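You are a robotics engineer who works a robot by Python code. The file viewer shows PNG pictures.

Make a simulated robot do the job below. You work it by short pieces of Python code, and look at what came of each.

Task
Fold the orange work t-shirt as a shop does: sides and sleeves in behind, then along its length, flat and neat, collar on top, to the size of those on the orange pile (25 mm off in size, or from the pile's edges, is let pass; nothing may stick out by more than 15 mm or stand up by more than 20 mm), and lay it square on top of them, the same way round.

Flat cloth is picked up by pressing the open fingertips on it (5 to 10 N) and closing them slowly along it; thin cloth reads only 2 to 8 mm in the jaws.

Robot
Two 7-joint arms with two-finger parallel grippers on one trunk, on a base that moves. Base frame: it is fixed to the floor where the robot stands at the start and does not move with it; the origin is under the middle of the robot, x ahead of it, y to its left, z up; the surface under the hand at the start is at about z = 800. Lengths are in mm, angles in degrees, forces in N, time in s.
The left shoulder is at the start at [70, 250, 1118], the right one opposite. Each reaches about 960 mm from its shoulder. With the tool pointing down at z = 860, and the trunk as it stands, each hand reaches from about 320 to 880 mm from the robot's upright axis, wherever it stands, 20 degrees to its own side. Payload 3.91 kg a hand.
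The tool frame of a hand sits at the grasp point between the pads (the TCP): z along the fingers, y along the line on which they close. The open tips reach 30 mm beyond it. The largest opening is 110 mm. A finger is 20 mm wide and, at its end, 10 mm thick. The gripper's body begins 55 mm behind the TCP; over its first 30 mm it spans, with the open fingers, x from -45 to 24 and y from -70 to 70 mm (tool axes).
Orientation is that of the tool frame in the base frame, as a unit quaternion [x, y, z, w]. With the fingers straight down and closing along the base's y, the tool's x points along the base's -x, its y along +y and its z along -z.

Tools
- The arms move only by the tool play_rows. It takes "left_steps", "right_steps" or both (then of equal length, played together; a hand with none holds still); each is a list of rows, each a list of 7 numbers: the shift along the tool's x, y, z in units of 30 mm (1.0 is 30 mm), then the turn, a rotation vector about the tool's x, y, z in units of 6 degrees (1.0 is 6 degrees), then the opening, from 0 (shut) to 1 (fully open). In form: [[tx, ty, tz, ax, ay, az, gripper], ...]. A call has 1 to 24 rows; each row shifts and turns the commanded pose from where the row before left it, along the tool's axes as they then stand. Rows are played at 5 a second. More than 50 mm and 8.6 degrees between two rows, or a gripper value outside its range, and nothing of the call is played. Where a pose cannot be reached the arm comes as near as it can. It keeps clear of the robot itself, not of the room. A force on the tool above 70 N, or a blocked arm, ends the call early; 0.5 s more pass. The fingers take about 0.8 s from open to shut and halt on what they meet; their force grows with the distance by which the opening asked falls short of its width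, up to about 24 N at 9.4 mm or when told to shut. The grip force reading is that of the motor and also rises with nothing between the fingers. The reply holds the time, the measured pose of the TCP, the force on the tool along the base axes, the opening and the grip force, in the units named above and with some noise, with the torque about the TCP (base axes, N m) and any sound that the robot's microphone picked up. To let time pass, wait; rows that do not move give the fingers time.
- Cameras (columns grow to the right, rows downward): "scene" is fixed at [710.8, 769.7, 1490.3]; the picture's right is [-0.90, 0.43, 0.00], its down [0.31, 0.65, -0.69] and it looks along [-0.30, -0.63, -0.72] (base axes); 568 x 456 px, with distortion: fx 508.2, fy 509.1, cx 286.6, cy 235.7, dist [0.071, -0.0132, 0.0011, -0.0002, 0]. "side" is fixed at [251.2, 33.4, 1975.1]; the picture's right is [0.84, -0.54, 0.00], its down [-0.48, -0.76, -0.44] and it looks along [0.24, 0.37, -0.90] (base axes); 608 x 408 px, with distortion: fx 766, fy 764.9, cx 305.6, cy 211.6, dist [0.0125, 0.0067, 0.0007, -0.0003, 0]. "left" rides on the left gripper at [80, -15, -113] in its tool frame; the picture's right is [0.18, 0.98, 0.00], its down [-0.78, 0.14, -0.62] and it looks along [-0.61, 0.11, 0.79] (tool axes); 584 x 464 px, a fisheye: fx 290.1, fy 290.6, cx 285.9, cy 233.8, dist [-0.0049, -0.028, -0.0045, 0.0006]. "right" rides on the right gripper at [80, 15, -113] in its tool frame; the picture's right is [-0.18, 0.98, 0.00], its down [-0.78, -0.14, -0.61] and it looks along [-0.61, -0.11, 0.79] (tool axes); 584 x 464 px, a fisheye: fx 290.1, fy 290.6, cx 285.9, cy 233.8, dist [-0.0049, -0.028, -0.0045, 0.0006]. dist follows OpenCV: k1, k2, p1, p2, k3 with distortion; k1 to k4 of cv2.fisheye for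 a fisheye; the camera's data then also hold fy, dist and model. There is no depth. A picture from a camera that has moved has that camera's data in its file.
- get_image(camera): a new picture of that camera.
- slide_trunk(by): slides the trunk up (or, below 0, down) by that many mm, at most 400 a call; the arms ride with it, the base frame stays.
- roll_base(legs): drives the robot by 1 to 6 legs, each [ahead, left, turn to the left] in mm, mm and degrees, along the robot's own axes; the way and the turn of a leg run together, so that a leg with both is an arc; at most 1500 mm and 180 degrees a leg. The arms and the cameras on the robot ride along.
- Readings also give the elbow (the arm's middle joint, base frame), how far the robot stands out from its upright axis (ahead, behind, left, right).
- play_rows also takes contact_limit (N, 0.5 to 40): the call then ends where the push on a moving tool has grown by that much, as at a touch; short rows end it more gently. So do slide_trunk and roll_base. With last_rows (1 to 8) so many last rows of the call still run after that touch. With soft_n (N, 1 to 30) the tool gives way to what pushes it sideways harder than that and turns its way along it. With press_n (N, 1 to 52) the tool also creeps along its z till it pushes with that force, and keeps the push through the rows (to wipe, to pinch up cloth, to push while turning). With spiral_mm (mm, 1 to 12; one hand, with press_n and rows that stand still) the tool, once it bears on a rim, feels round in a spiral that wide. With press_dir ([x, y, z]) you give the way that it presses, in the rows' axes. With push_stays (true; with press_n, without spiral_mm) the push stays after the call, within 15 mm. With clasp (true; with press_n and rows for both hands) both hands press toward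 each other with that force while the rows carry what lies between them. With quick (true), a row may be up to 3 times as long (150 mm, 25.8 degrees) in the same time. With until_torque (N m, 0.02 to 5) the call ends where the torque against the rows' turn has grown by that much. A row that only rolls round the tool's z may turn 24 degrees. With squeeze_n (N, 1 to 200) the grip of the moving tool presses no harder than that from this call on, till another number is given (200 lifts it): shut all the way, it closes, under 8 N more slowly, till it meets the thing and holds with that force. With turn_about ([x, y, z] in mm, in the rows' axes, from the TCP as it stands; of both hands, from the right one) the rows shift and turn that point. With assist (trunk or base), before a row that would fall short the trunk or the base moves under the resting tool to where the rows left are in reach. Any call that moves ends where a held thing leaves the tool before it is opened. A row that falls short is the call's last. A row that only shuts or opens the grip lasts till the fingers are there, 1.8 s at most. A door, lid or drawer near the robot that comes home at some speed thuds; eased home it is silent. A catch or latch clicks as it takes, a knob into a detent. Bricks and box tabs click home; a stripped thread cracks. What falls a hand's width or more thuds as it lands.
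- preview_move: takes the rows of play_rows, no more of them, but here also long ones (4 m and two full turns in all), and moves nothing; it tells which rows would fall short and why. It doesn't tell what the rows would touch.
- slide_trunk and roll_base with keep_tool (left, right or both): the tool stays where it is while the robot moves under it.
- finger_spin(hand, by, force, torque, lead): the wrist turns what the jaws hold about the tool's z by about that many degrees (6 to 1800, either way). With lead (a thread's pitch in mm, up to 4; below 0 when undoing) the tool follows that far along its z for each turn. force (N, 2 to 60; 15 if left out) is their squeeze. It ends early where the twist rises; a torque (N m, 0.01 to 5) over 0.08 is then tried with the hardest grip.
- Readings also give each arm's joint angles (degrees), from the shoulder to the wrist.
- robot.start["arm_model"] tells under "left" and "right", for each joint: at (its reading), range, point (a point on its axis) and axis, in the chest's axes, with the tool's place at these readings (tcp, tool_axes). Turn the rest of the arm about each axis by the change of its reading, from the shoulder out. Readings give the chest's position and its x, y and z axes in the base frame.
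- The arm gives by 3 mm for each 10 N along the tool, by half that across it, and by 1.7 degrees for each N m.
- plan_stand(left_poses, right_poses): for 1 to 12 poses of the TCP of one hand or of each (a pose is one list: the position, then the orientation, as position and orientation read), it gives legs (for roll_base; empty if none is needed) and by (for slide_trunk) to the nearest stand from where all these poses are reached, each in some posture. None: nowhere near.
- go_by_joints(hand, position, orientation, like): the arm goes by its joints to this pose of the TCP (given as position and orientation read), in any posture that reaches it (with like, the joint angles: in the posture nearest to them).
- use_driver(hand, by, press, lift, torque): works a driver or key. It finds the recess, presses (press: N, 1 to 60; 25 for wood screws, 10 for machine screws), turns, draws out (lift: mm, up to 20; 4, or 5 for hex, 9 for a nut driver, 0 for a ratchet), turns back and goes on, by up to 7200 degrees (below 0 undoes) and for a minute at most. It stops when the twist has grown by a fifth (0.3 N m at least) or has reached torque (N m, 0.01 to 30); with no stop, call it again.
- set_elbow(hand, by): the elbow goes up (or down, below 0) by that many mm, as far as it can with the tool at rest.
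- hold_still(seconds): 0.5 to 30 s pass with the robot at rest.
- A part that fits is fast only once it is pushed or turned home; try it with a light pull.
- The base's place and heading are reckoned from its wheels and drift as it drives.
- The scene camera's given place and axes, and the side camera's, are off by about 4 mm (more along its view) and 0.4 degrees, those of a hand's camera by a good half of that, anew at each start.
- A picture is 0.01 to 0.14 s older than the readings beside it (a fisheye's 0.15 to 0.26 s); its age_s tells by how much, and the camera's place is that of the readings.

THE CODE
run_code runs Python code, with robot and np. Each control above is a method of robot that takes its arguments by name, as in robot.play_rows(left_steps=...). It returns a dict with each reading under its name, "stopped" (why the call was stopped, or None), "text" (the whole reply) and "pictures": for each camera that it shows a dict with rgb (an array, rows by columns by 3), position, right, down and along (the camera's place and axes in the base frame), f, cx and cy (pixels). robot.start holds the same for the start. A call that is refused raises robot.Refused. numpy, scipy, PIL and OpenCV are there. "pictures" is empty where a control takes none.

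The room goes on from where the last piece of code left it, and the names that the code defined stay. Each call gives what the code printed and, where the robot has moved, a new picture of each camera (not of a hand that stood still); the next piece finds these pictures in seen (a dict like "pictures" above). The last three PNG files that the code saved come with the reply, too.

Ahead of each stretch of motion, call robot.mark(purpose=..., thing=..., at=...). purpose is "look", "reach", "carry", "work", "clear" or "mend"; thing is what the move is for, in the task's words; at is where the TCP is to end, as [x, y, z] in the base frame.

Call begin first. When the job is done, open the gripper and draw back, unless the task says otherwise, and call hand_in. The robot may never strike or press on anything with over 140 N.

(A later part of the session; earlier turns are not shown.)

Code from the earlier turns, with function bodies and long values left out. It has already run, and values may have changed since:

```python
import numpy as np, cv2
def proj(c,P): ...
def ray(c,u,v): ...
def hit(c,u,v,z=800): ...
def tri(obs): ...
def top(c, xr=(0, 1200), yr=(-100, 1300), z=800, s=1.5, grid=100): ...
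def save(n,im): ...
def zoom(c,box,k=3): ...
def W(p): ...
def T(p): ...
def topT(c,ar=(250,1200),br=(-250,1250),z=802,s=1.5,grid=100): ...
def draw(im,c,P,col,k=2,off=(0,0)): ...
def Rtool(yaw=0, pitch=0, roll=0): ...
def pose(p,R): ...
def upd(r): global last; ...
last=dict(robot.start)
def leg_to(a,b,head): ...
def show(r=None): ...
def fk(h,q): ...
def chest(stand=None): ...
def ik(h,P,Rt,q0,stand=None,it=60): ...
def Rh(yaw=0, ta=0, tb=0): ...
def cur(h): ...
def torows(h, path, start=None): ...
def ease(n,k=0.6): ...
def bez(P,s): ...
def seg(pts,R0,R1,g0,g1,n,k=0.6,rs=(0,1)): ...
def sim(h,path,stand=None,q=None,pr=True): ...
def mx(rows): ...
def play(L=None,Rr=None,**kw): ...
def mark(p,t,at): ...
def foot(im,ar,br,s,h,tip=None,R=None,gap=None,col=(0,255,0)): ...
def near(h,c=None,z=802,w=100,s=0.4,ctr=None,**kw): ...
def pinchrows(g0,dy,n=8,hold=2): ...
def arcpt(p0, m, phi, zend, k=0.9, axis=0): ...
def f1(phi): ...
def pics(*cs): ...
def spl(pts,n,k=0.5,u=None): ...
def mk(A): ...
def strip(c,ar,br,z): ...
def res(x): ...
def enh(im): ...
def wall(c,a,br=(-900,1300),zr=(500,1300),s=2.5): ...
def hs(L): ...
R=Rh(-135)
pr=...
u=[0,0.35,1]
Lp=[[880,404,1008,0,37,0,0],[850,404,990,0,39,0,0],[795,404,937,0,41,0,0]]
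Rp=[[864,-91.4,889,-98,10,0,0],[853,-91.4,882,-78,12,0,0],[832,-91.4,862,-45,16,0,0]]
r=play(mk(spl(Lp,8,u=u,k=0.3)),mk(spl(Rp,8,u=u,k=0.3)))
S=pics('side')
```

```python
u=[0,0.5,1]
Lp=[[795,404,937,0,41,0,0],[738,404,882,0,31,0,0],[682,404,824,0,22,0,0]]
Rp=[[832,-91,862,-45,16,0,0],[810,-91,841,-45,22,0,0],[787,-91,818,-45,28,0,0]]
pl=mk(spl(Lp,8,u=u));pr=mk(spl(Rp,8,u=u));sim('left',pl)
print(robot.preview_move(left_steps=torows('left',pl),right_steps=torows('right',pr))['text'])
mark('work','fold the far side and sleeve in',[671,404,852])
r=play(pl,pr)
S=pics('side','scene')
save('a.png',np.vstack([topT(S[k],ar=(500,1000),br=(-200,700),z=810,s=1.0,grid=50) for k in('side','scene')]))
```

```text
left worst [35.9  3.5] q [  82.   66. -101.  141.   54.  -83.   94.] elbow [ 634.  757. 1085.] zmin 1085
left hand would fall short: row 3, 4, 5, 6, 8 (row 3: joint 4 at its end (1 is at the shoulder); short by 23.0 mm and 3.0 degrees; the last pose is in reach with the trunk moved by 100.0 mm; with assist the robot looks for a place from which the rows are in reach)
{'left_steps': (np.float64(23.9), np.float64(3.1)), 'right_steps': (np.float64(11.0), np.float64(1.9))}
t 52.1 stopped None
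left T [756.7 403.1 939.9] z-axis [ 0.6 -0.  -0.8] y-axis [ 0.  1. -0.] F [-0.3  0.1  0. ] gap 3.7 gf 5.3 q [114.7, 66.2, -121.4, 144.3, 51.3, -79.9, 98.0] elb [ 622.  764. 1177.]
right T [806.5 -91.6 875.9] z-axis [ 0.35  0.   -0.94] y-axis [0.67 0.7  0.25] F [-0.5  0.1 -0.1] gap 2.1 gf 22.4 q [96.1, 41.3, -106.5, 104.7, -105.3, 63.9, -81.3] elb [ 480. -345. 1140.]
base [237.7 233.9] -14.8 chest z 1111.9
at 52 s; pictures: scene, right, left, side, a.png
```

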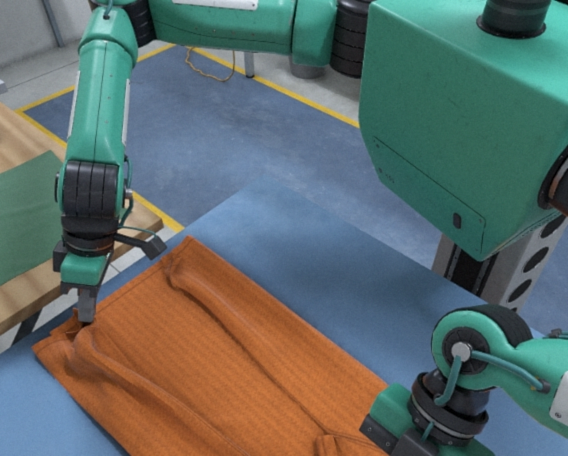

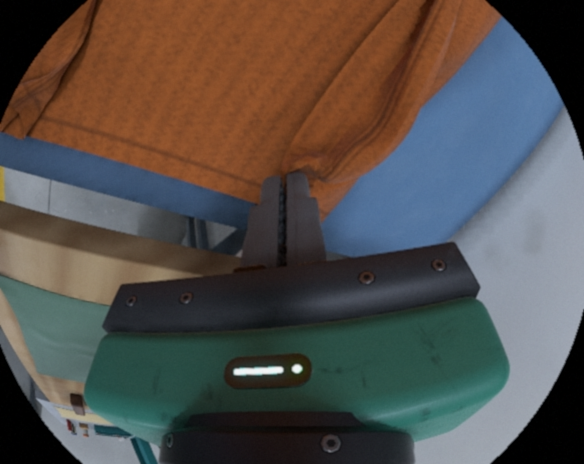

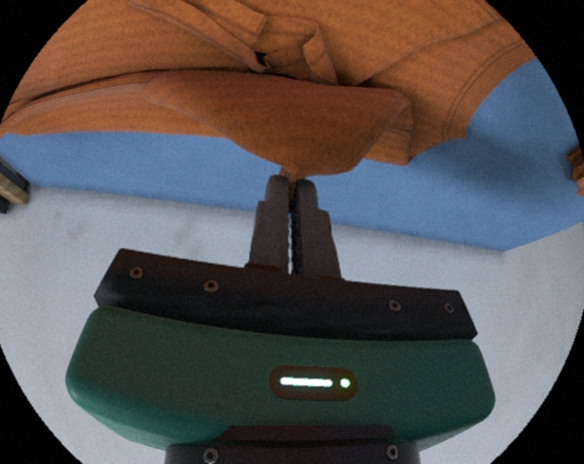

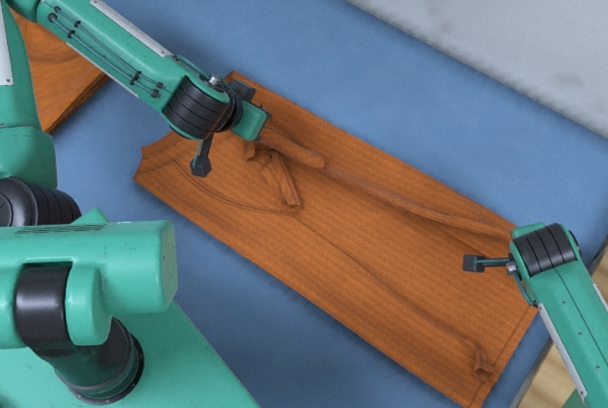

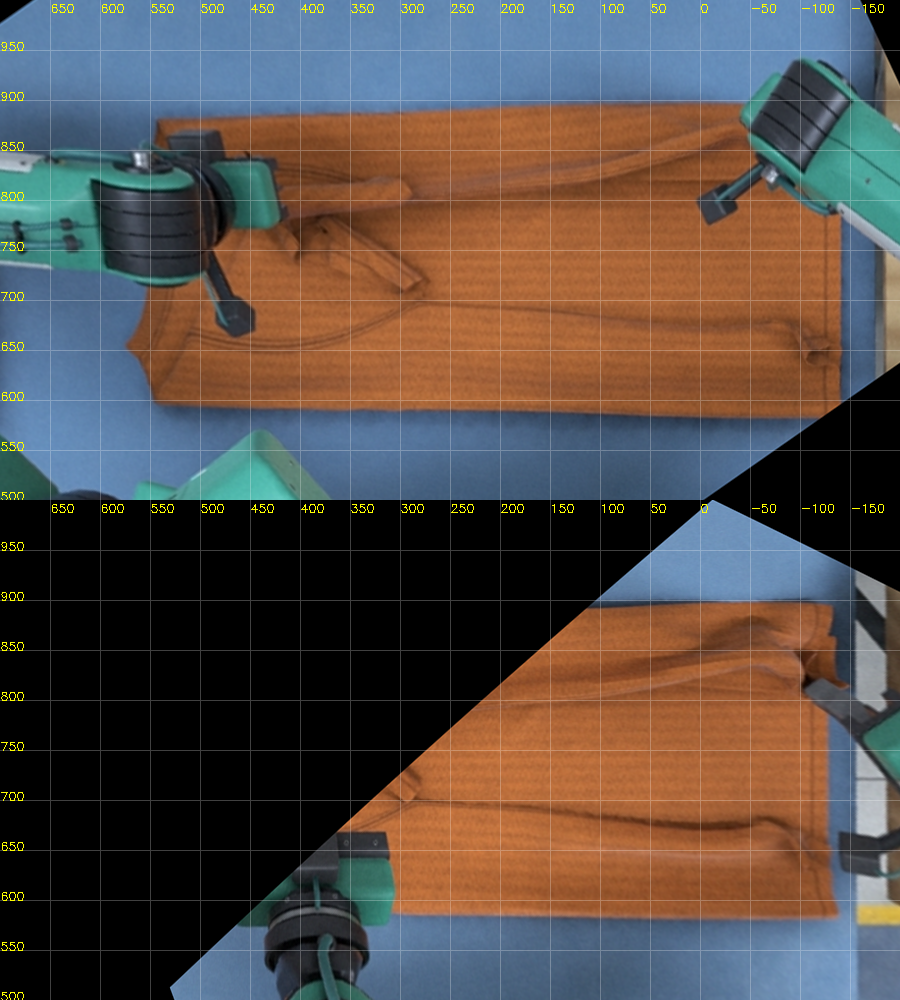

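```python
def go(pl=None,pr=None,**kw):
    a={}
    if pl is not None:a['left_steps']=torows('left',pl)
    if pr is not None:a['right_steps']=torows('right',pr)
    t=robot.preview_move(**a)['text']
    if 'every row is in reach' not in t and 'assist' not in kw:
        print('NOT PLAYED:',t);return None
    return play(pl,pr,**kw)
u=[0,0.5,1]
tl=cur('left')[0];tr=cur('right')[0];print(tl,tr)
Lp=[[*tl,0,37,0,0],[730,404,873,0,20,0,0],[680,404,826,0,4,0,0]]
Rp=[[*tr,-45,20,0,0],[792,-94,840,-45,25,0,0],[764,-98,823,-45,28,0,0]]
r=go(mk(spl(Lp,8,u=u)),mk(spl(Rp,8,u=u)))
def views(z=810,ar=(500,1000),br=(-200,700),cams=('side','scene'),s=1.0):
    global S
    S=pics(*cams)
    save('a.png',np.vstack([topT(S[k],ar=ar,br=br,z=z,s=s,grid=50) for k in cams]))
views()
```

```text
[774.55565046 403.10404305 915.81763867] [816.9190608  -91.61990986 847.75560638]
{'left_steps': (np.float64(18.6), np.float64(5.3)), 'right_steps': (np.float64(10.1), np.float64(1.4))}
t 54.8 stopped None
left T [677.7 404.1 856.1] z-axis [ 0.07 -0.   -1.  ] y-axis [ 0.  1. -0.] F [0.4 0.2 0.2] gap 3.7 gf 4.7 q [107.2, 65.1, -123.4, 139.8, 76.4, -72.8, 90.0] elb [ 634.  758. 1158.]
right T [750.  -98.6 850.3] z-axis [ 0.46  0.   -0.89] y-axis [0.63 0.71 0.33] F [0.1 0.3 0.2] gap 2.1 gf 22.9 q [93.4, 49.2, -109.4, 117.8, -122.1, 59.6, -70.3] elb [ 435. -375. 1124.]
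base [237.7 233.9] -14.8 chest z 1113.7
at 55 s; pictures: scene, right, left, side, a.png
```

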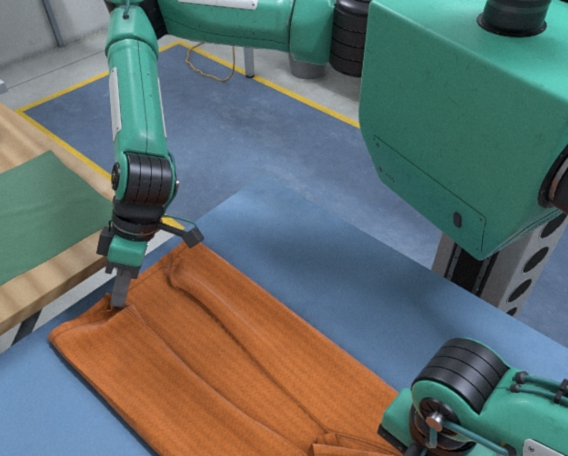

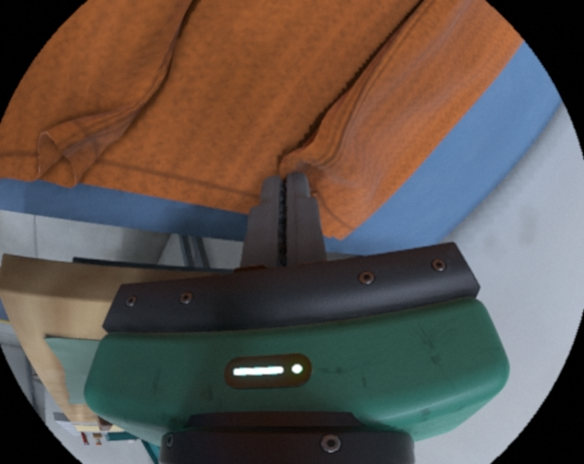

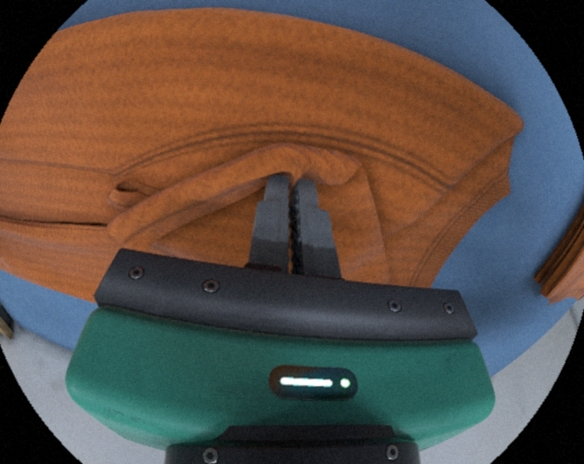

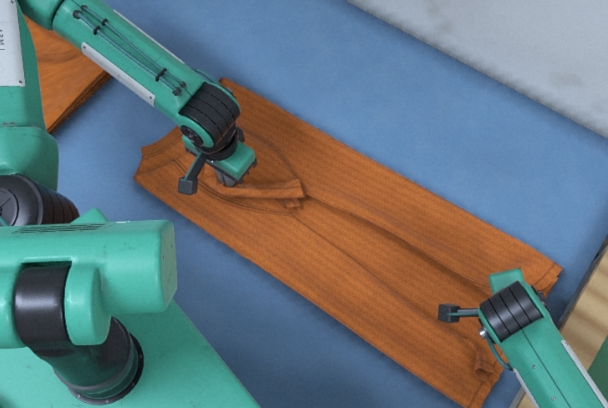

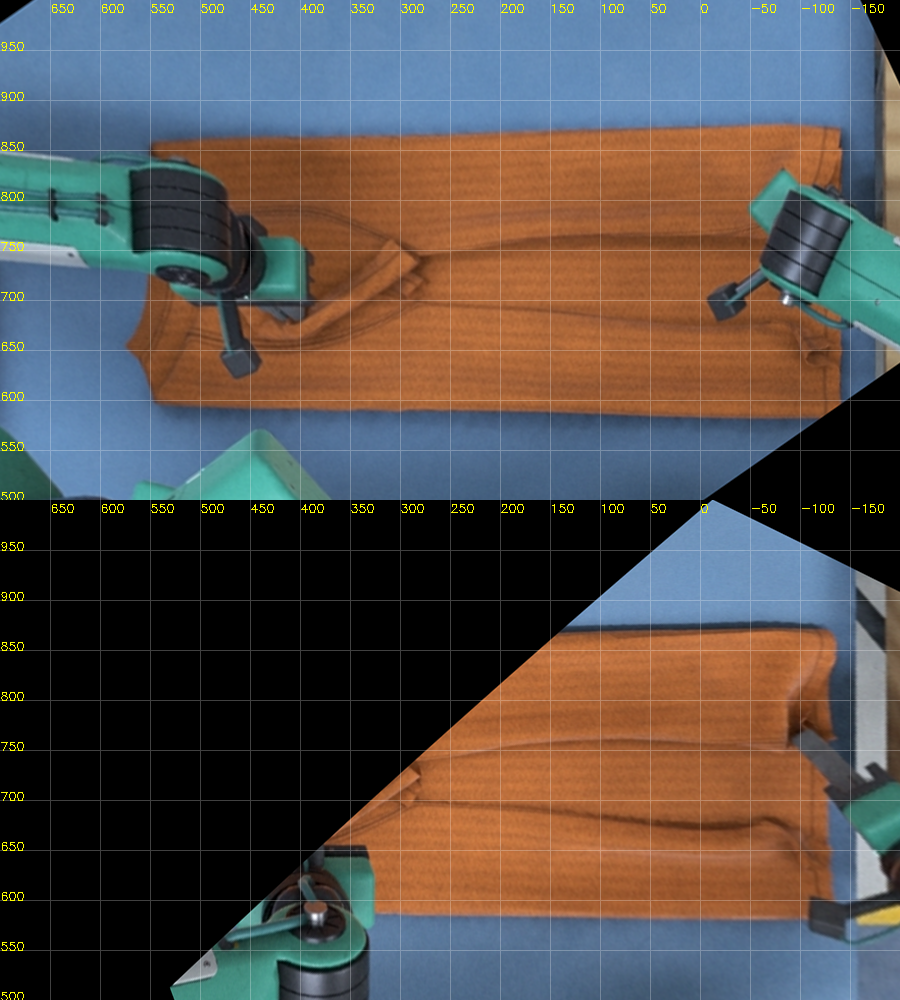

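```python
tl=cur('left')[0];tr=cur('right')[0]
u=[0,0.4,0.8,1]
Lp=[[*tl,0,4,0,0],[770,404,915,0,12,0,0],[862,404,1002,0,20,0,0],[892,404,1004,0,22,0,0]]
Rp=[[*tr,-45,28,0,0],[795,-98,855,-50,22,0,0],[828,-98,886,-58,16,0,0],[842,-98,892,-60,15,0,0]]
mark('mend','lay the far side again, wider at the shoulder',[881,404,1032])
r=go(mk(spl(Lp,11,u=u)),mk(spl(Rp,11,u=u)))
u=[0,0.2,0.6,1]
Lp=[[892,404,1004,0,22,0,0],[856,404,988,0,20,0,0],[782,404,912,0,15,0,0],[712,404,830,0,8,0,0]]
Rp=[[842,-98,892,-60,15,0,0],[828,-98,884,-57,17,0,0],[793,-98,855,-50,23,0,0],[758,-98,823,-45,28,0,0]]
if r is not None:
    mark('work','fold the far side and sleeve in',[708,404,860])
    r=go(mk(spl(Lp,11,u=u)),mk(spl(Rp,11,u=u)))
views()
```

```text
{'left_steps': (np.float64(41.9), np.float64(2.6)), 'right_steps': (np.float64(15.2), np.float64(3.2))}
t 57.6 stopped None
left T [ 882.2  403.5 1030.4] z-axis [ 0.37  0.01 -0.93] y-axis [0.   1.   0.01] F [-0.3 -0.1 -0.1] gap 3.7 gf 5.0 q [121.0, 59.4, -113.2, 114.6, 84.8, -79.2, 68.8] elb [ 642.  734. 1221.]
right T [833.9 -96.6 921.7] z-axis [ 0.26  0.   -0.96] y-axis [0.83 0.5  0.23] F [-0.1  0.2  0.1] gap 2.1 gf 22.5 q [98.9, 38.0, -103.3, 96.8, -95.0, 70.2, -74.7] elb [ 496. -330. 1160.]
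base [237.7 233.9] -14.8 chest z 1114.1
{'left_steps': (np.float64(32.4), np.float64(1.7)), 'right_steps': (np.float64(15.0), np.float64(2.8))}
t 60.4 stopped None
left T [706.7 402.8 860.7] z-axis [ 0.14 -0.   -0.99] y-axis [-0.  1. -0.] F [0.  0.1 0.1] gap 3.7 gf 5.0 q [107.6, 64.5, -122.8, 137.3, 74.4, -72.7, 89.3] elb [ 636.  755. 1160.]
right T [744.1 -98.3 849.3] z-axis [ 0.46 -0.   -0.89] y-axis [0.63 0.71 0.33] F [0.1 0.2 0.2] gap 2.1 gf 22.7 q [94.5, 49.3, -111.0, 118.8, -122.6, 59.4, -68.9] elb [ 433. -375. 1128.]
base [237.7 233.9] -14.8 chest z 1113.8
at 60 s; pictures: scene, right, left, side, a.png
```

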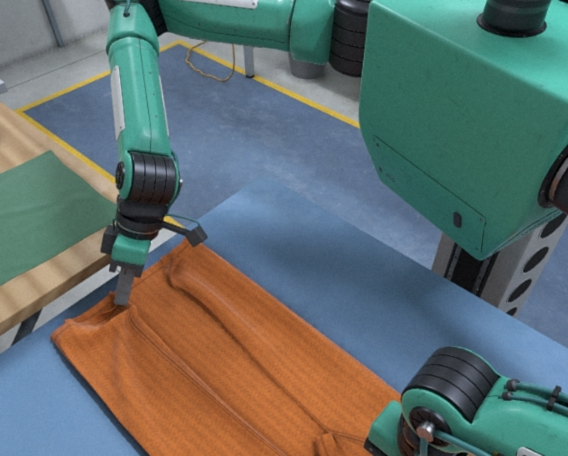

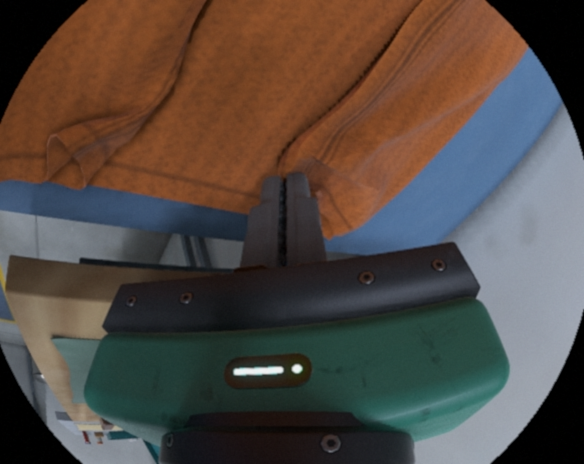

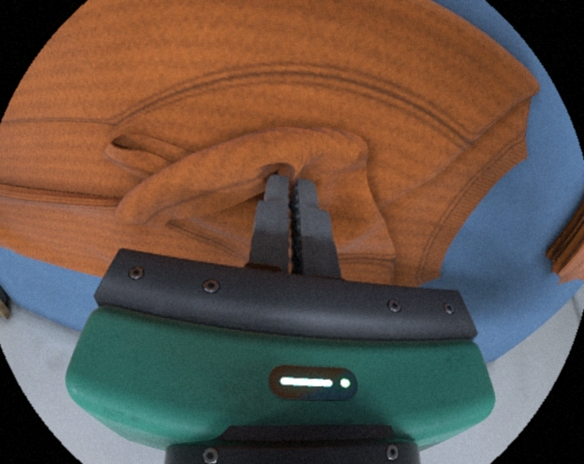

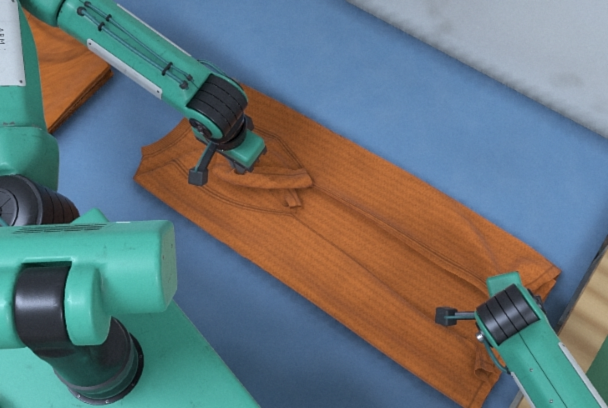

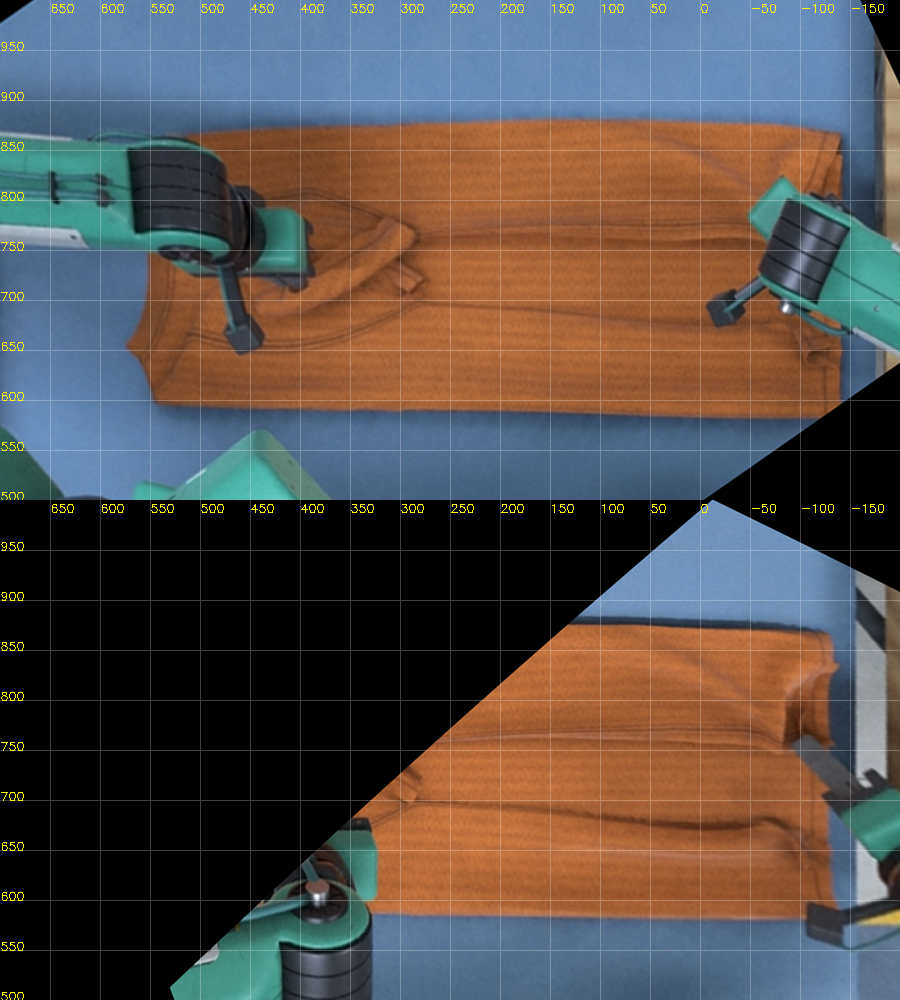

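```python
Lp=[[711,403,825,0,7,0,10],[710,403,820,0,5,0,22],[704,403,818,0,3,0,28],[692,403,816,0,1,0,28],[678,403,815,0,0,0,28],[664,403,814,0,-2,0,28],[650,403,814,0,-4,0,28],[640,400,826,0,-6,0,32],[640,385,856,0,-6,0,40],[652,360,890,0,-6,0,46]]
Rp=[[757,-99,820,-45,25,0,10],[754,-102,818,-45,19,0,20],[750,-106,815,-45,13,0,22],[744,-111,813,-45,7,0,22],[737,-117,811,-45,2,0,22],[729,-124,811,-45,0,0,22],[721,-131,813,-45,0,0,22],[713,-137,826,-42,0,0,30],[702,-140,856,-35,0,0,40],[688,-138,890,-28,0,0,46]]
mark('clear','let go of the far side',[655,360,920])
r=go(mk(np.array(Lp,float)),mk(np.array(Rp,float)))
views()
```

```text
{'left_steps': (np.float64(43.9), np.float64(2.0)), 'right_steps': (np.float64(36.8), np.float64(7.0))}
t 63.0 stopped None
left T [655.7 360.2 919.9] z-axis [-0.1  -0.   -0.99] y-axis [ 0.  1. -0.] F [-0.1  0.1 -0.1] gap 45.9 gf 0.1 q [113.4, 57.4, -116.7, 137.7, 99.3, -76.3, 90.2] elb [ 661.  722. 1196.]
right T [ 687.2 -138.6  919.2] z-axis [ 0.01  0.   -1.  ] y-axis [0.47 0.88 0.  ] F [ 0.1 -0.3 -0.1] gap 46.2 gf 0.0 q [104.0, 52.2, -107.7, 113.8, -85.0, 80.1, -106.9] elb [ 410. -383. 1170.]
base [237.7 233.9] -14.8 chest z 1112.8
at 63 s; pictures: scene, right, left, side, a.png
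```

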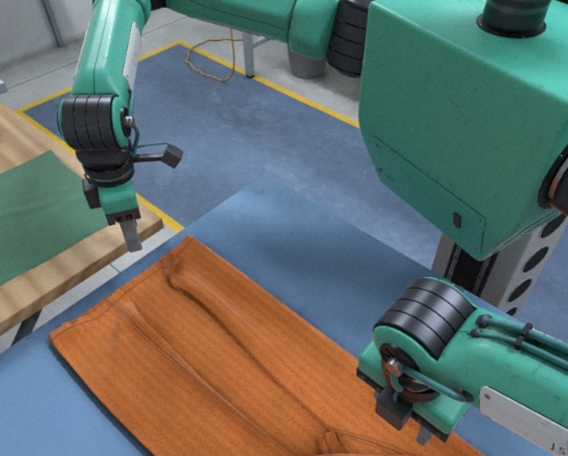

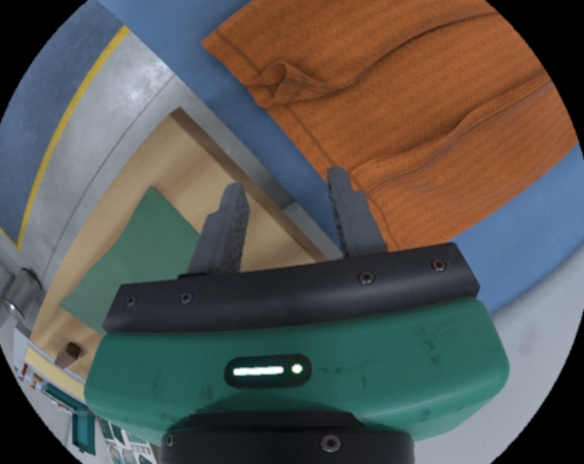

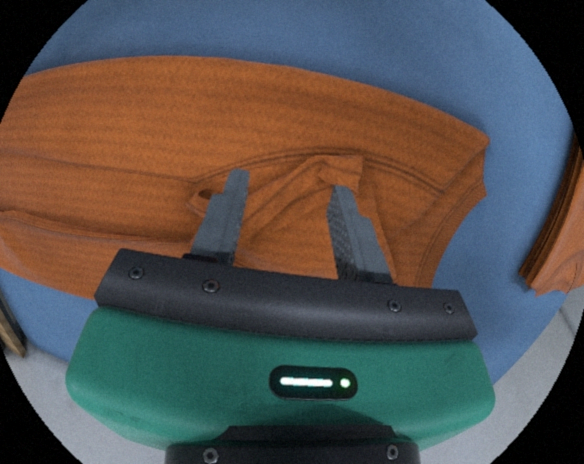

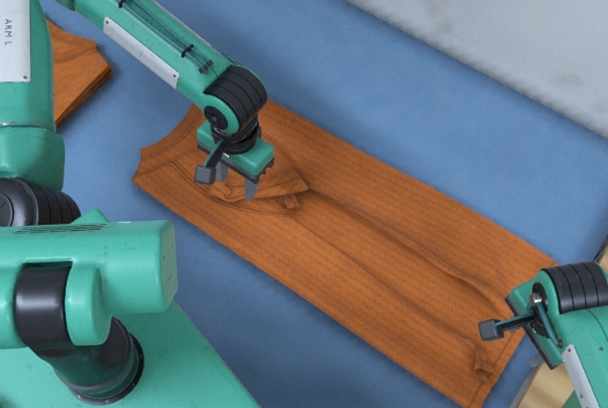

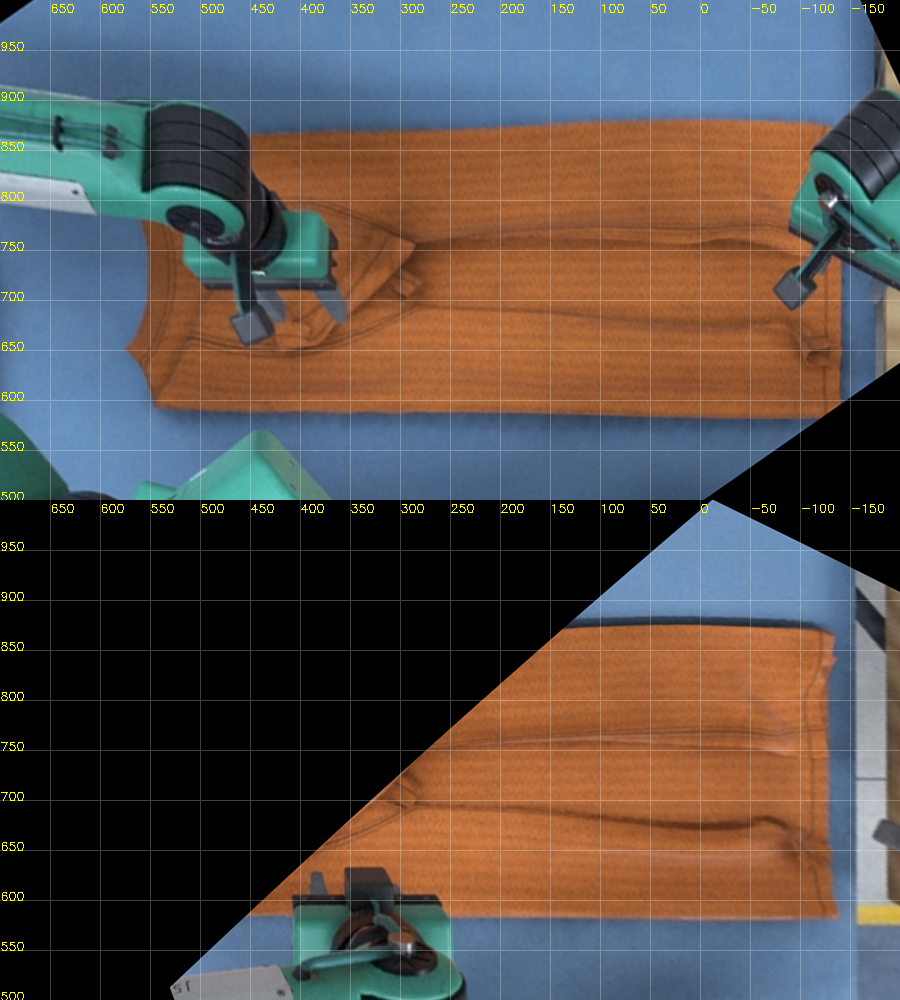

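```python
S5=dict(seen)
save('a.png',hs([zoom(S5['left'],(170,120,430,280),4),zoom(S5['side'],(190,130,330,230),6)]))
save('b.png',hs([topT(S5[k],(580,860),(230,560),812,0.6,50) for k in('left','side')]))
save('c.png',hs([topT(S5[k],(550,900),(-180,60),808,0.5,20) for k in('right','scene','side')]))
```

```text
at 63 s; pictures: a.png, b.png, c.png
```

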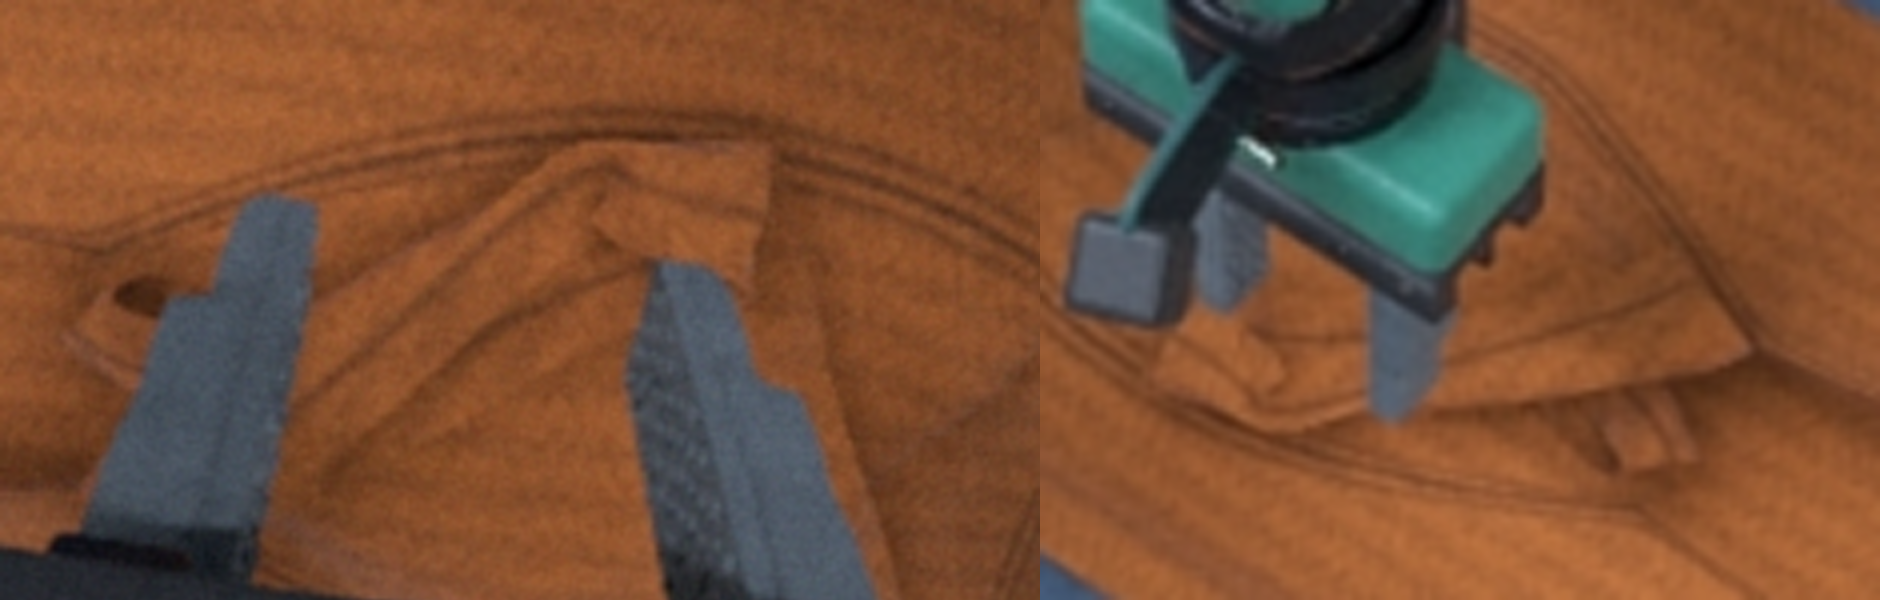

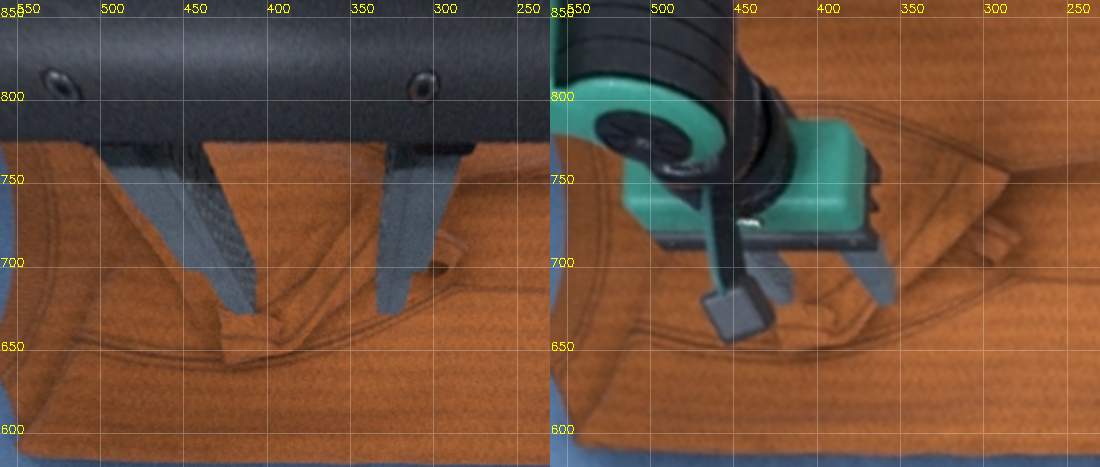

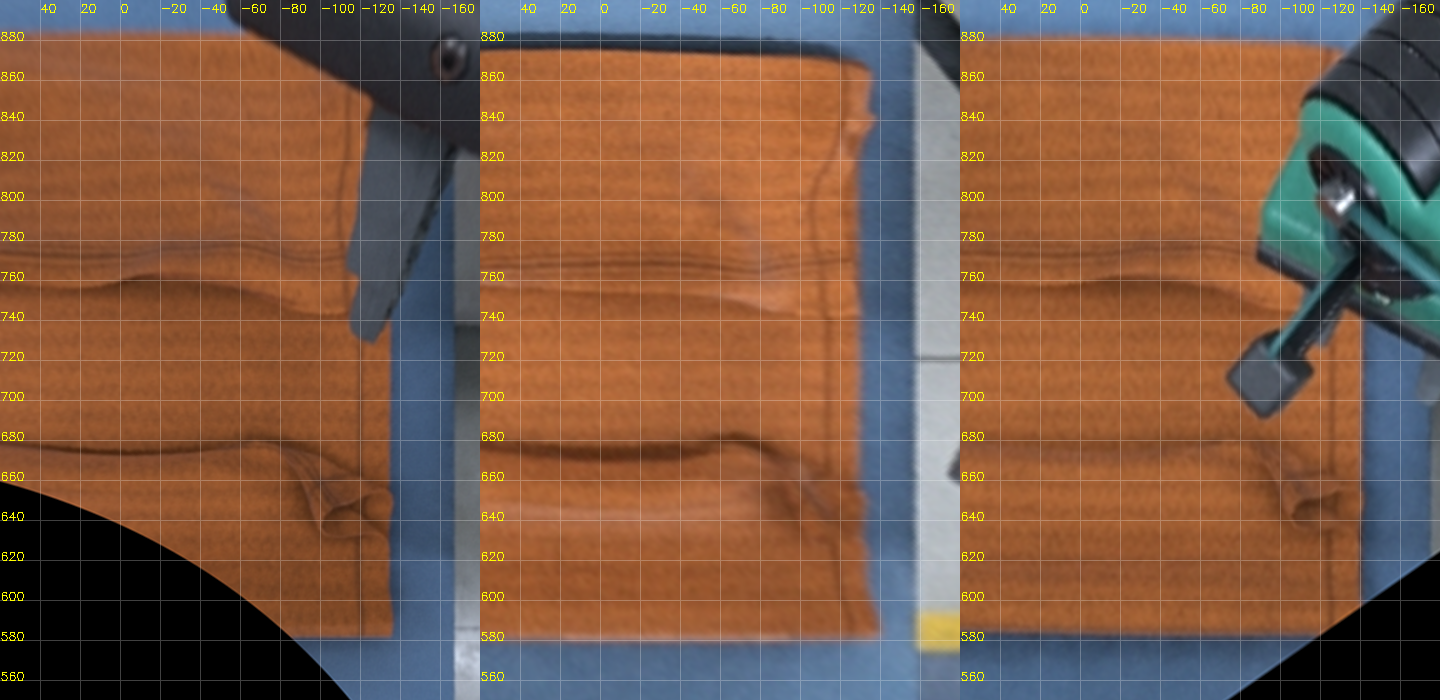

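```python
tp,R=cur('left');pl=seg([tp,[760,200,930],[828,-102,930],[828,-102,834]],R,Rh(0),46,44,18,k=0.5)
tp,R=cur('right');pr=seg([tp,[612,-120,900],[612,-102,880],[612,-102,834]],R,Rh(0),46,44,18,k=0.5)
q=sim('left',pl);q2=sim('right',pr)
mark('reach','hem of the orange t-shirt',[828,-102,864])
r=go(pl,pr)
S=pics('left','right','side')
save('a.png',hs([near('left',S['left'],z=806),near('right',S['right'],z=806)]))
save('b.png',topT(S['side'],ar=(500,1000),br=(-200,700),z=810,s=1,grid=50))
```

```text
left worst [0.2 0. ] q [  93.  -15. -110.   45.  107.  -78.   73.] elbow [ 705.  240. 1128.] zmin 1128
right worst [0.1 0. ] q [  99.   54. -111.  127.  -94.   76. -123.] elbow [ 401. -392. 1146.] zmin 1146
{'left_steps': (np.float64(45.0), np.float64(0.4)), 'right_steps': (np.float64(9.2), np.float64(2.0))}
t 67.8 stopped None
left T [ 828.4 -102.2  863.5] z-axis [-0.01  0.   -1.  ] y-axis [0. 1. 0.] F [-0.1  0.  -0.2] gap 45.9 gf 0.0 q [93.5, -15.2, -109.6, 46.4, 107.1, -77.7, 74.0] elb [ 707.  244. 1130.]
right T [ 613.3 -101.9  863.9] z-axis [-0. -0. -1.] y-axis [ 0.  1. -0.] F [ 0.1 -0.2 -0.1] gap 43.2 gf 0.0 q [100.1, 54.2, -111.9, 127.3, -93.9, 75.7, -122.2] elb [ 400. -390. 1150.]
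base [237.7 233.9] -14.8 chest z 1112.8
at 68 s; pictures: scene, right, left, side, a.png, b.png
```

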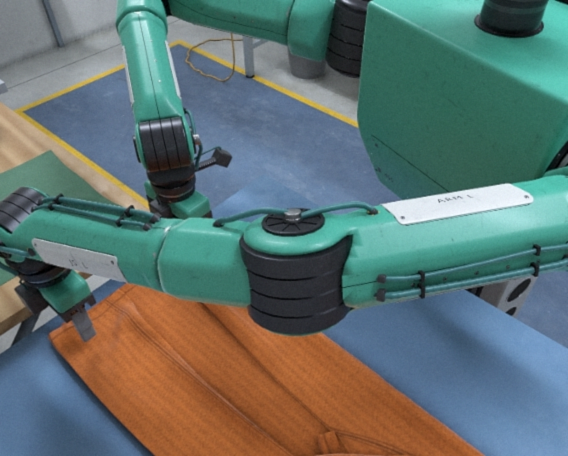

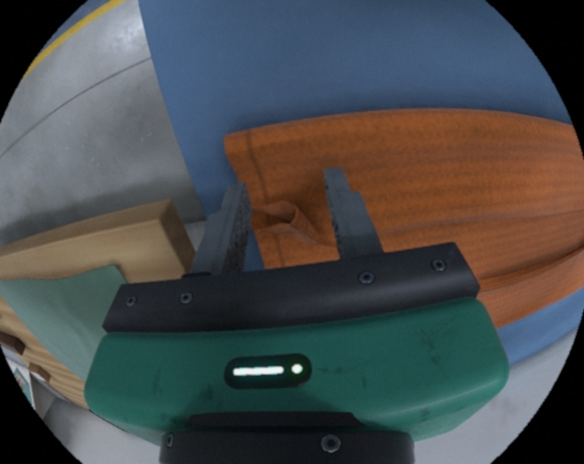

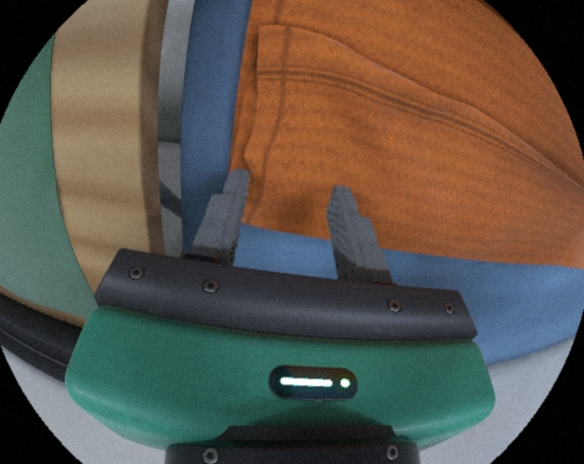

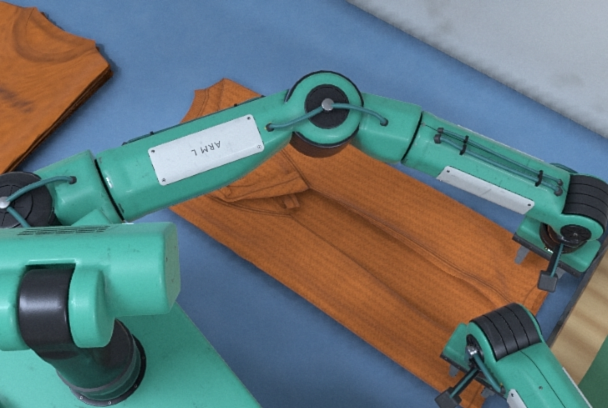

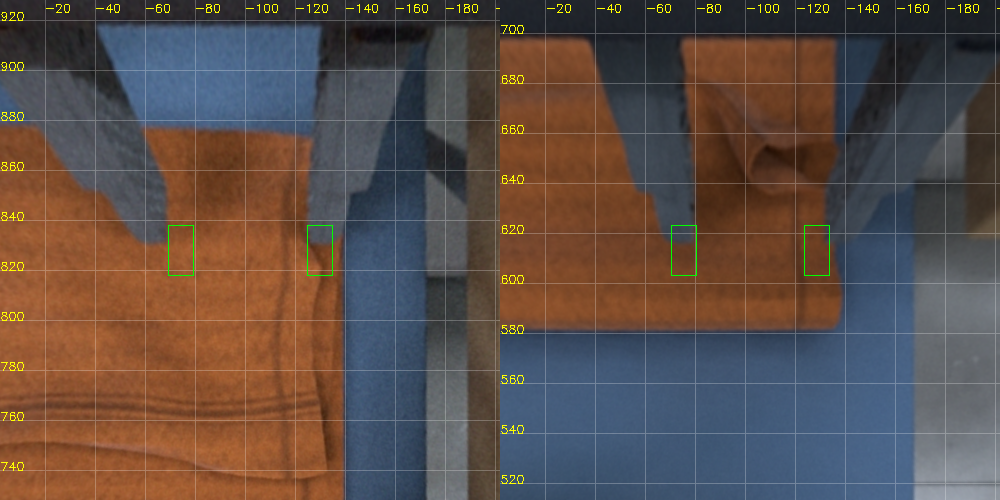

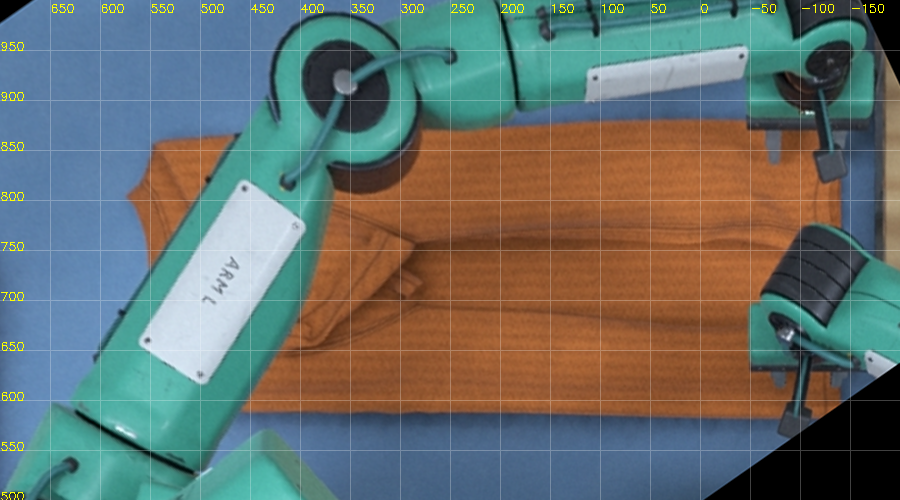

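```python
def pinchrows(g0,dy,n=7,hold=3,glast=9):
    gs=list(np.linspace(g0,glast,n+1)[1:])+[0]
    prev=g0;rows=[]
    for g in gs:
        gg=max(g,4);rows.append([0,dy*(prev-gg)/(g0-4)/30,0,0,0,0,g/110]);prev=gg
    return [[float(x) for x in r] for r in rows]+[[0,0,0,0,0,0,0]]*hold
mark('reach','hem of the orange t-shirt',[831,-99,837])
tp,R=cur('left');pl=seg([tp,[831,-99,822],[831,-99,812]],R,Rh(0),46,46,3)
tp,R=cur('right');pr=seg([tp,[614,-100,822],[614,-100,812]],R,Rh(0),46,46,3)
r=play(pl,pr)
r=upd(robot.play_rows(left_steps=[[0,0,0,0,0,0,46/110]]*5,right_steps=[[0,0,0,0,0,0,46/110]]*5,press_n=7));show(r)
if min(last['left_ft_force'][2],last['right_ft_force'][2])>4.5:
    mark('work','pinch the hem',[831,-80,837])
    r=upd(robot.play_rows(left_steps=pinchrows(46,19),right_steps=pinchrows(46,19),press_n=7));show(r)
S=pics('left','right')
save('a.png',hs([zoom(S['left'],(180,40,400,260),3),zoom(S['right'],(180,40,400,260),3)]))
```

```text
{'left_steps': (np.float64(9.5), np.float64(0.2)), 'right_steps': (np.float64(9.5), np.float64(0.1))}
t 68.9 stopped None
left T [830.2 -98.7 841.1] z-axis [ 0.01 -0.   -1.  ] y-axis [ 0.  1. -0.] F [-0.2 -0.1 -0.1] gap 45.9 gf 0.0 q [91.8, -14.7, -110.4, 47.1, 105.2, -75.7, 74.5] elb [ 709.  246. 1118.]
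right T [ 614.2 -100.3  842.3] z-axis [-0. -0. -1.] y-axis [ 0.  1. -0.] F [ 0.  -0.2  0. ] gap 46.2 gf 0.1 q [97.7, 53.5, -112.8, 126.5, -96.6, 74.0, -121.7] elb [ 407. -388. 1139.]
base [237.7 233.9] -14.8 chest z 1112.8
t 70.3 stopped None
left T [830.1 -98.2 836.5] z-axis [ 0.01 -0.01 -1.  ] y-axis [-0.    1.   -0.01] F [1.  0.  6.5] gap 46.1 gf 0.0 q [91.2, -14.7, -110.4, 46.8, 104.7, -75.3, 74.5] elb [ 709.  246. 1114.]
right T [ 613.1 -100.   836.4] z-axis [ 0. -0. -1.] y-axis [ 0.  1. -0.] F [-0.1 -0.5  7.6] gap 46.2 gf 0.3 q [96.9, 53.4, -113.1, 126.3, -97.6, 73.6, -121.5] elb [ 407. -389. 1136.]
base [237.7 233.9] -14.8 chest z 1113.1
t 72.9 stopped None
left T [830.2 -80.2 836.8] z-axis [ 0. -0. -1.] y-axis [ 0.  1. -0.] F [-0.7 -1.5  6.1] gap 8.2 gf 17.8 q [91.9, -11.3, -110.0, 52.1, 104.1, -74.7, 75.9] elb [ 721.  267. 1119.]
right T [613.3 -80.9 836.5] z-axis [ 0.   -0.01 -1.  ] y-axis [ 0.    1.   -0.01] F [ 0.7 -1.8  7.5] gap 8.3 gf 14.5 q [96.3, 50.6, -112.4, 126.9, -97.9, 73.9, -118.1] elb [ 425. -380. 1135.]
base [237.7 233.9] -14.8 chest z 1113.0
at 73 s; pictures: scene, right, left, side, a.png
```

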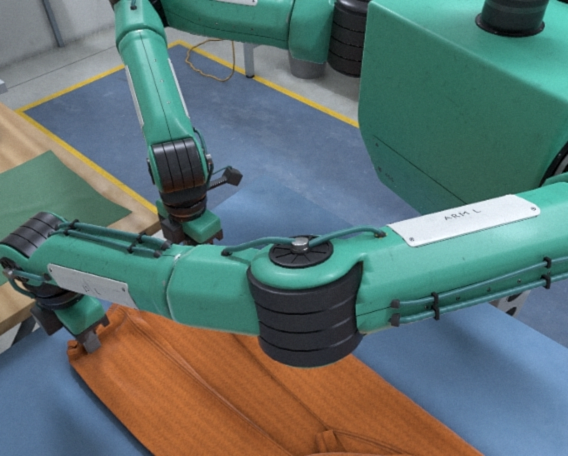

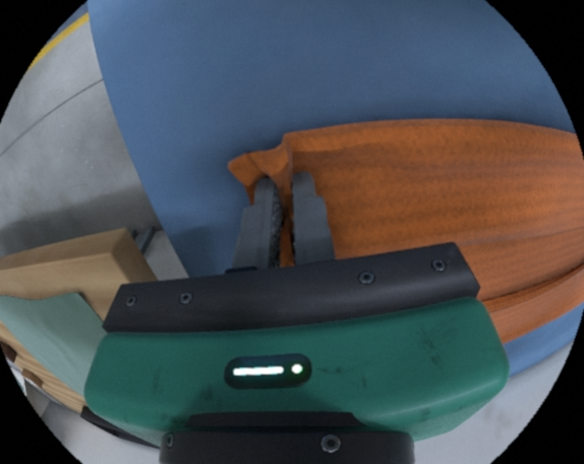

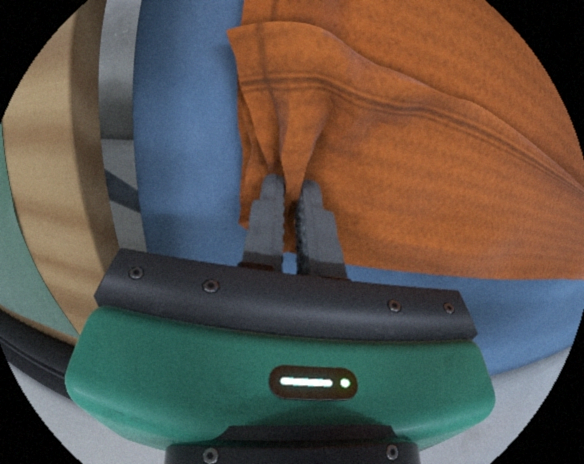

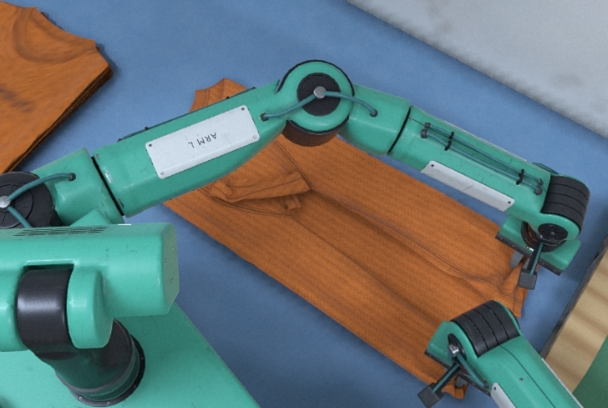

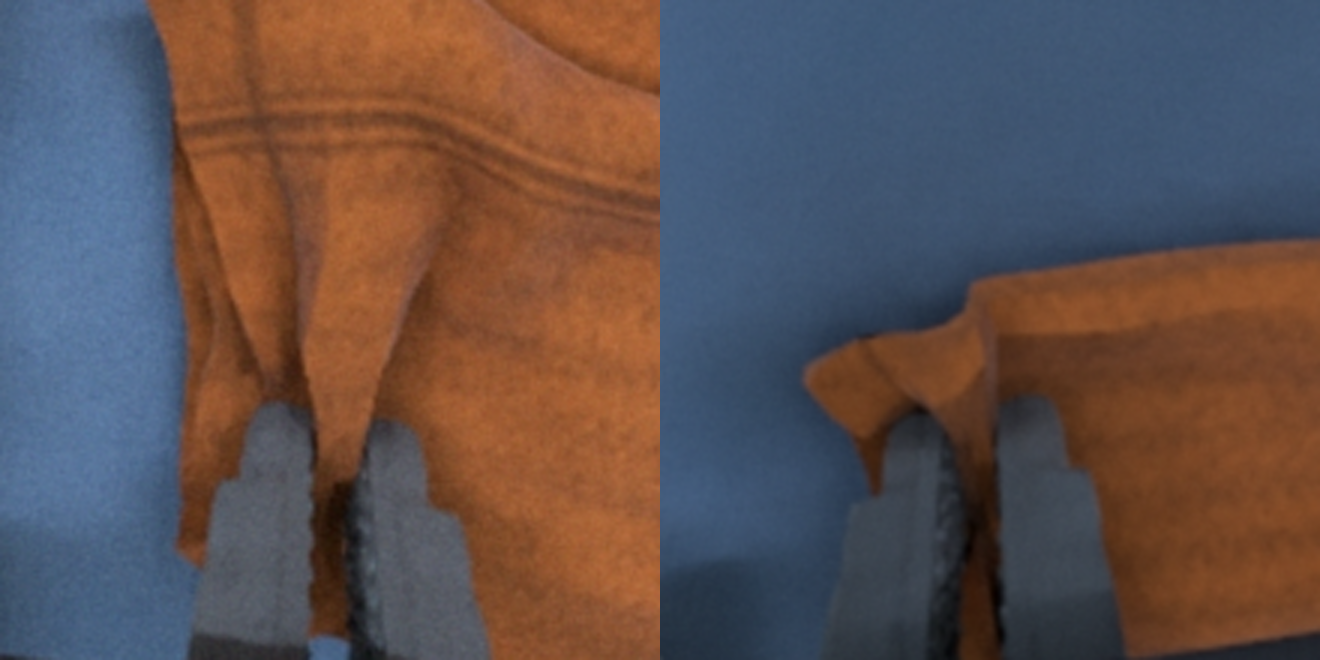

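```python
u=[0,0.1,0.5,1]
def two(bz,al=830.2,ar_=613.3,yaw=0):
    return [[al,b,z,yaw,0,tb,0] for b,z,tb in bz],[[ar_,b,z,yaw,0,tb,0] for b,z,tb in bz]
Lp,Rp=two([(-80.5,806.5,0),(-68,835,0),(28,938,-8),(150,1056,-18)])
pl=mk(spl(Lp,13,u=u));pr=mk(spl(Rp,13,u=u));sim('left',pl);sim('right',pr)
mark('work','fold the t-shirt along its length',[830,159,1085])
r=go(pl,pr)
```

```text
left worst [0.2 0. ] q [112.  34. -97.  97. 113. -75.  77.] elbow [ 730.  574. 1241.] zmin 1126
right worst [0. 0.] q [120.   7. -93. 111. -63.  99. -94.] elbow [ 568. -147. 1312.] zmin 1139
{'left_steps': (np.float64(36.3), np.float64(2.5)), 'right_steps': (np.float64(36.3), np.float64(2.5))}
t 77.5 stopped None
left T [ 829.1  161.4 1081.6] z-axis [ 0.01 -0.31 -0.95] y-axis [-0.01  0.95 -0.31] F [-0.3 -0.1 -0.3] gap 7.8 gf 16.8 q [111.9, 34.0, -96.7, 98.4, 111.6, -75.4, 78.7] elb [ 731.  579. 1239.]
right T [ 612.5  157.  1084.2] z-axis [-0.   -0.3  -0.95] y-axis [-0.    0.95 -0.3 ] F [ 0.2 -0.2 -0.4] gap 8.0 gf 13.4 q [120.3, 8.6, -92.3, 112.4, -62.5, 98.7, -94.0] elb [ 565. -151. 1314.]
base [237.7 233.9] -14.8 chest z 1113.5
at 78 s; pictures: scene, right, left, side
```

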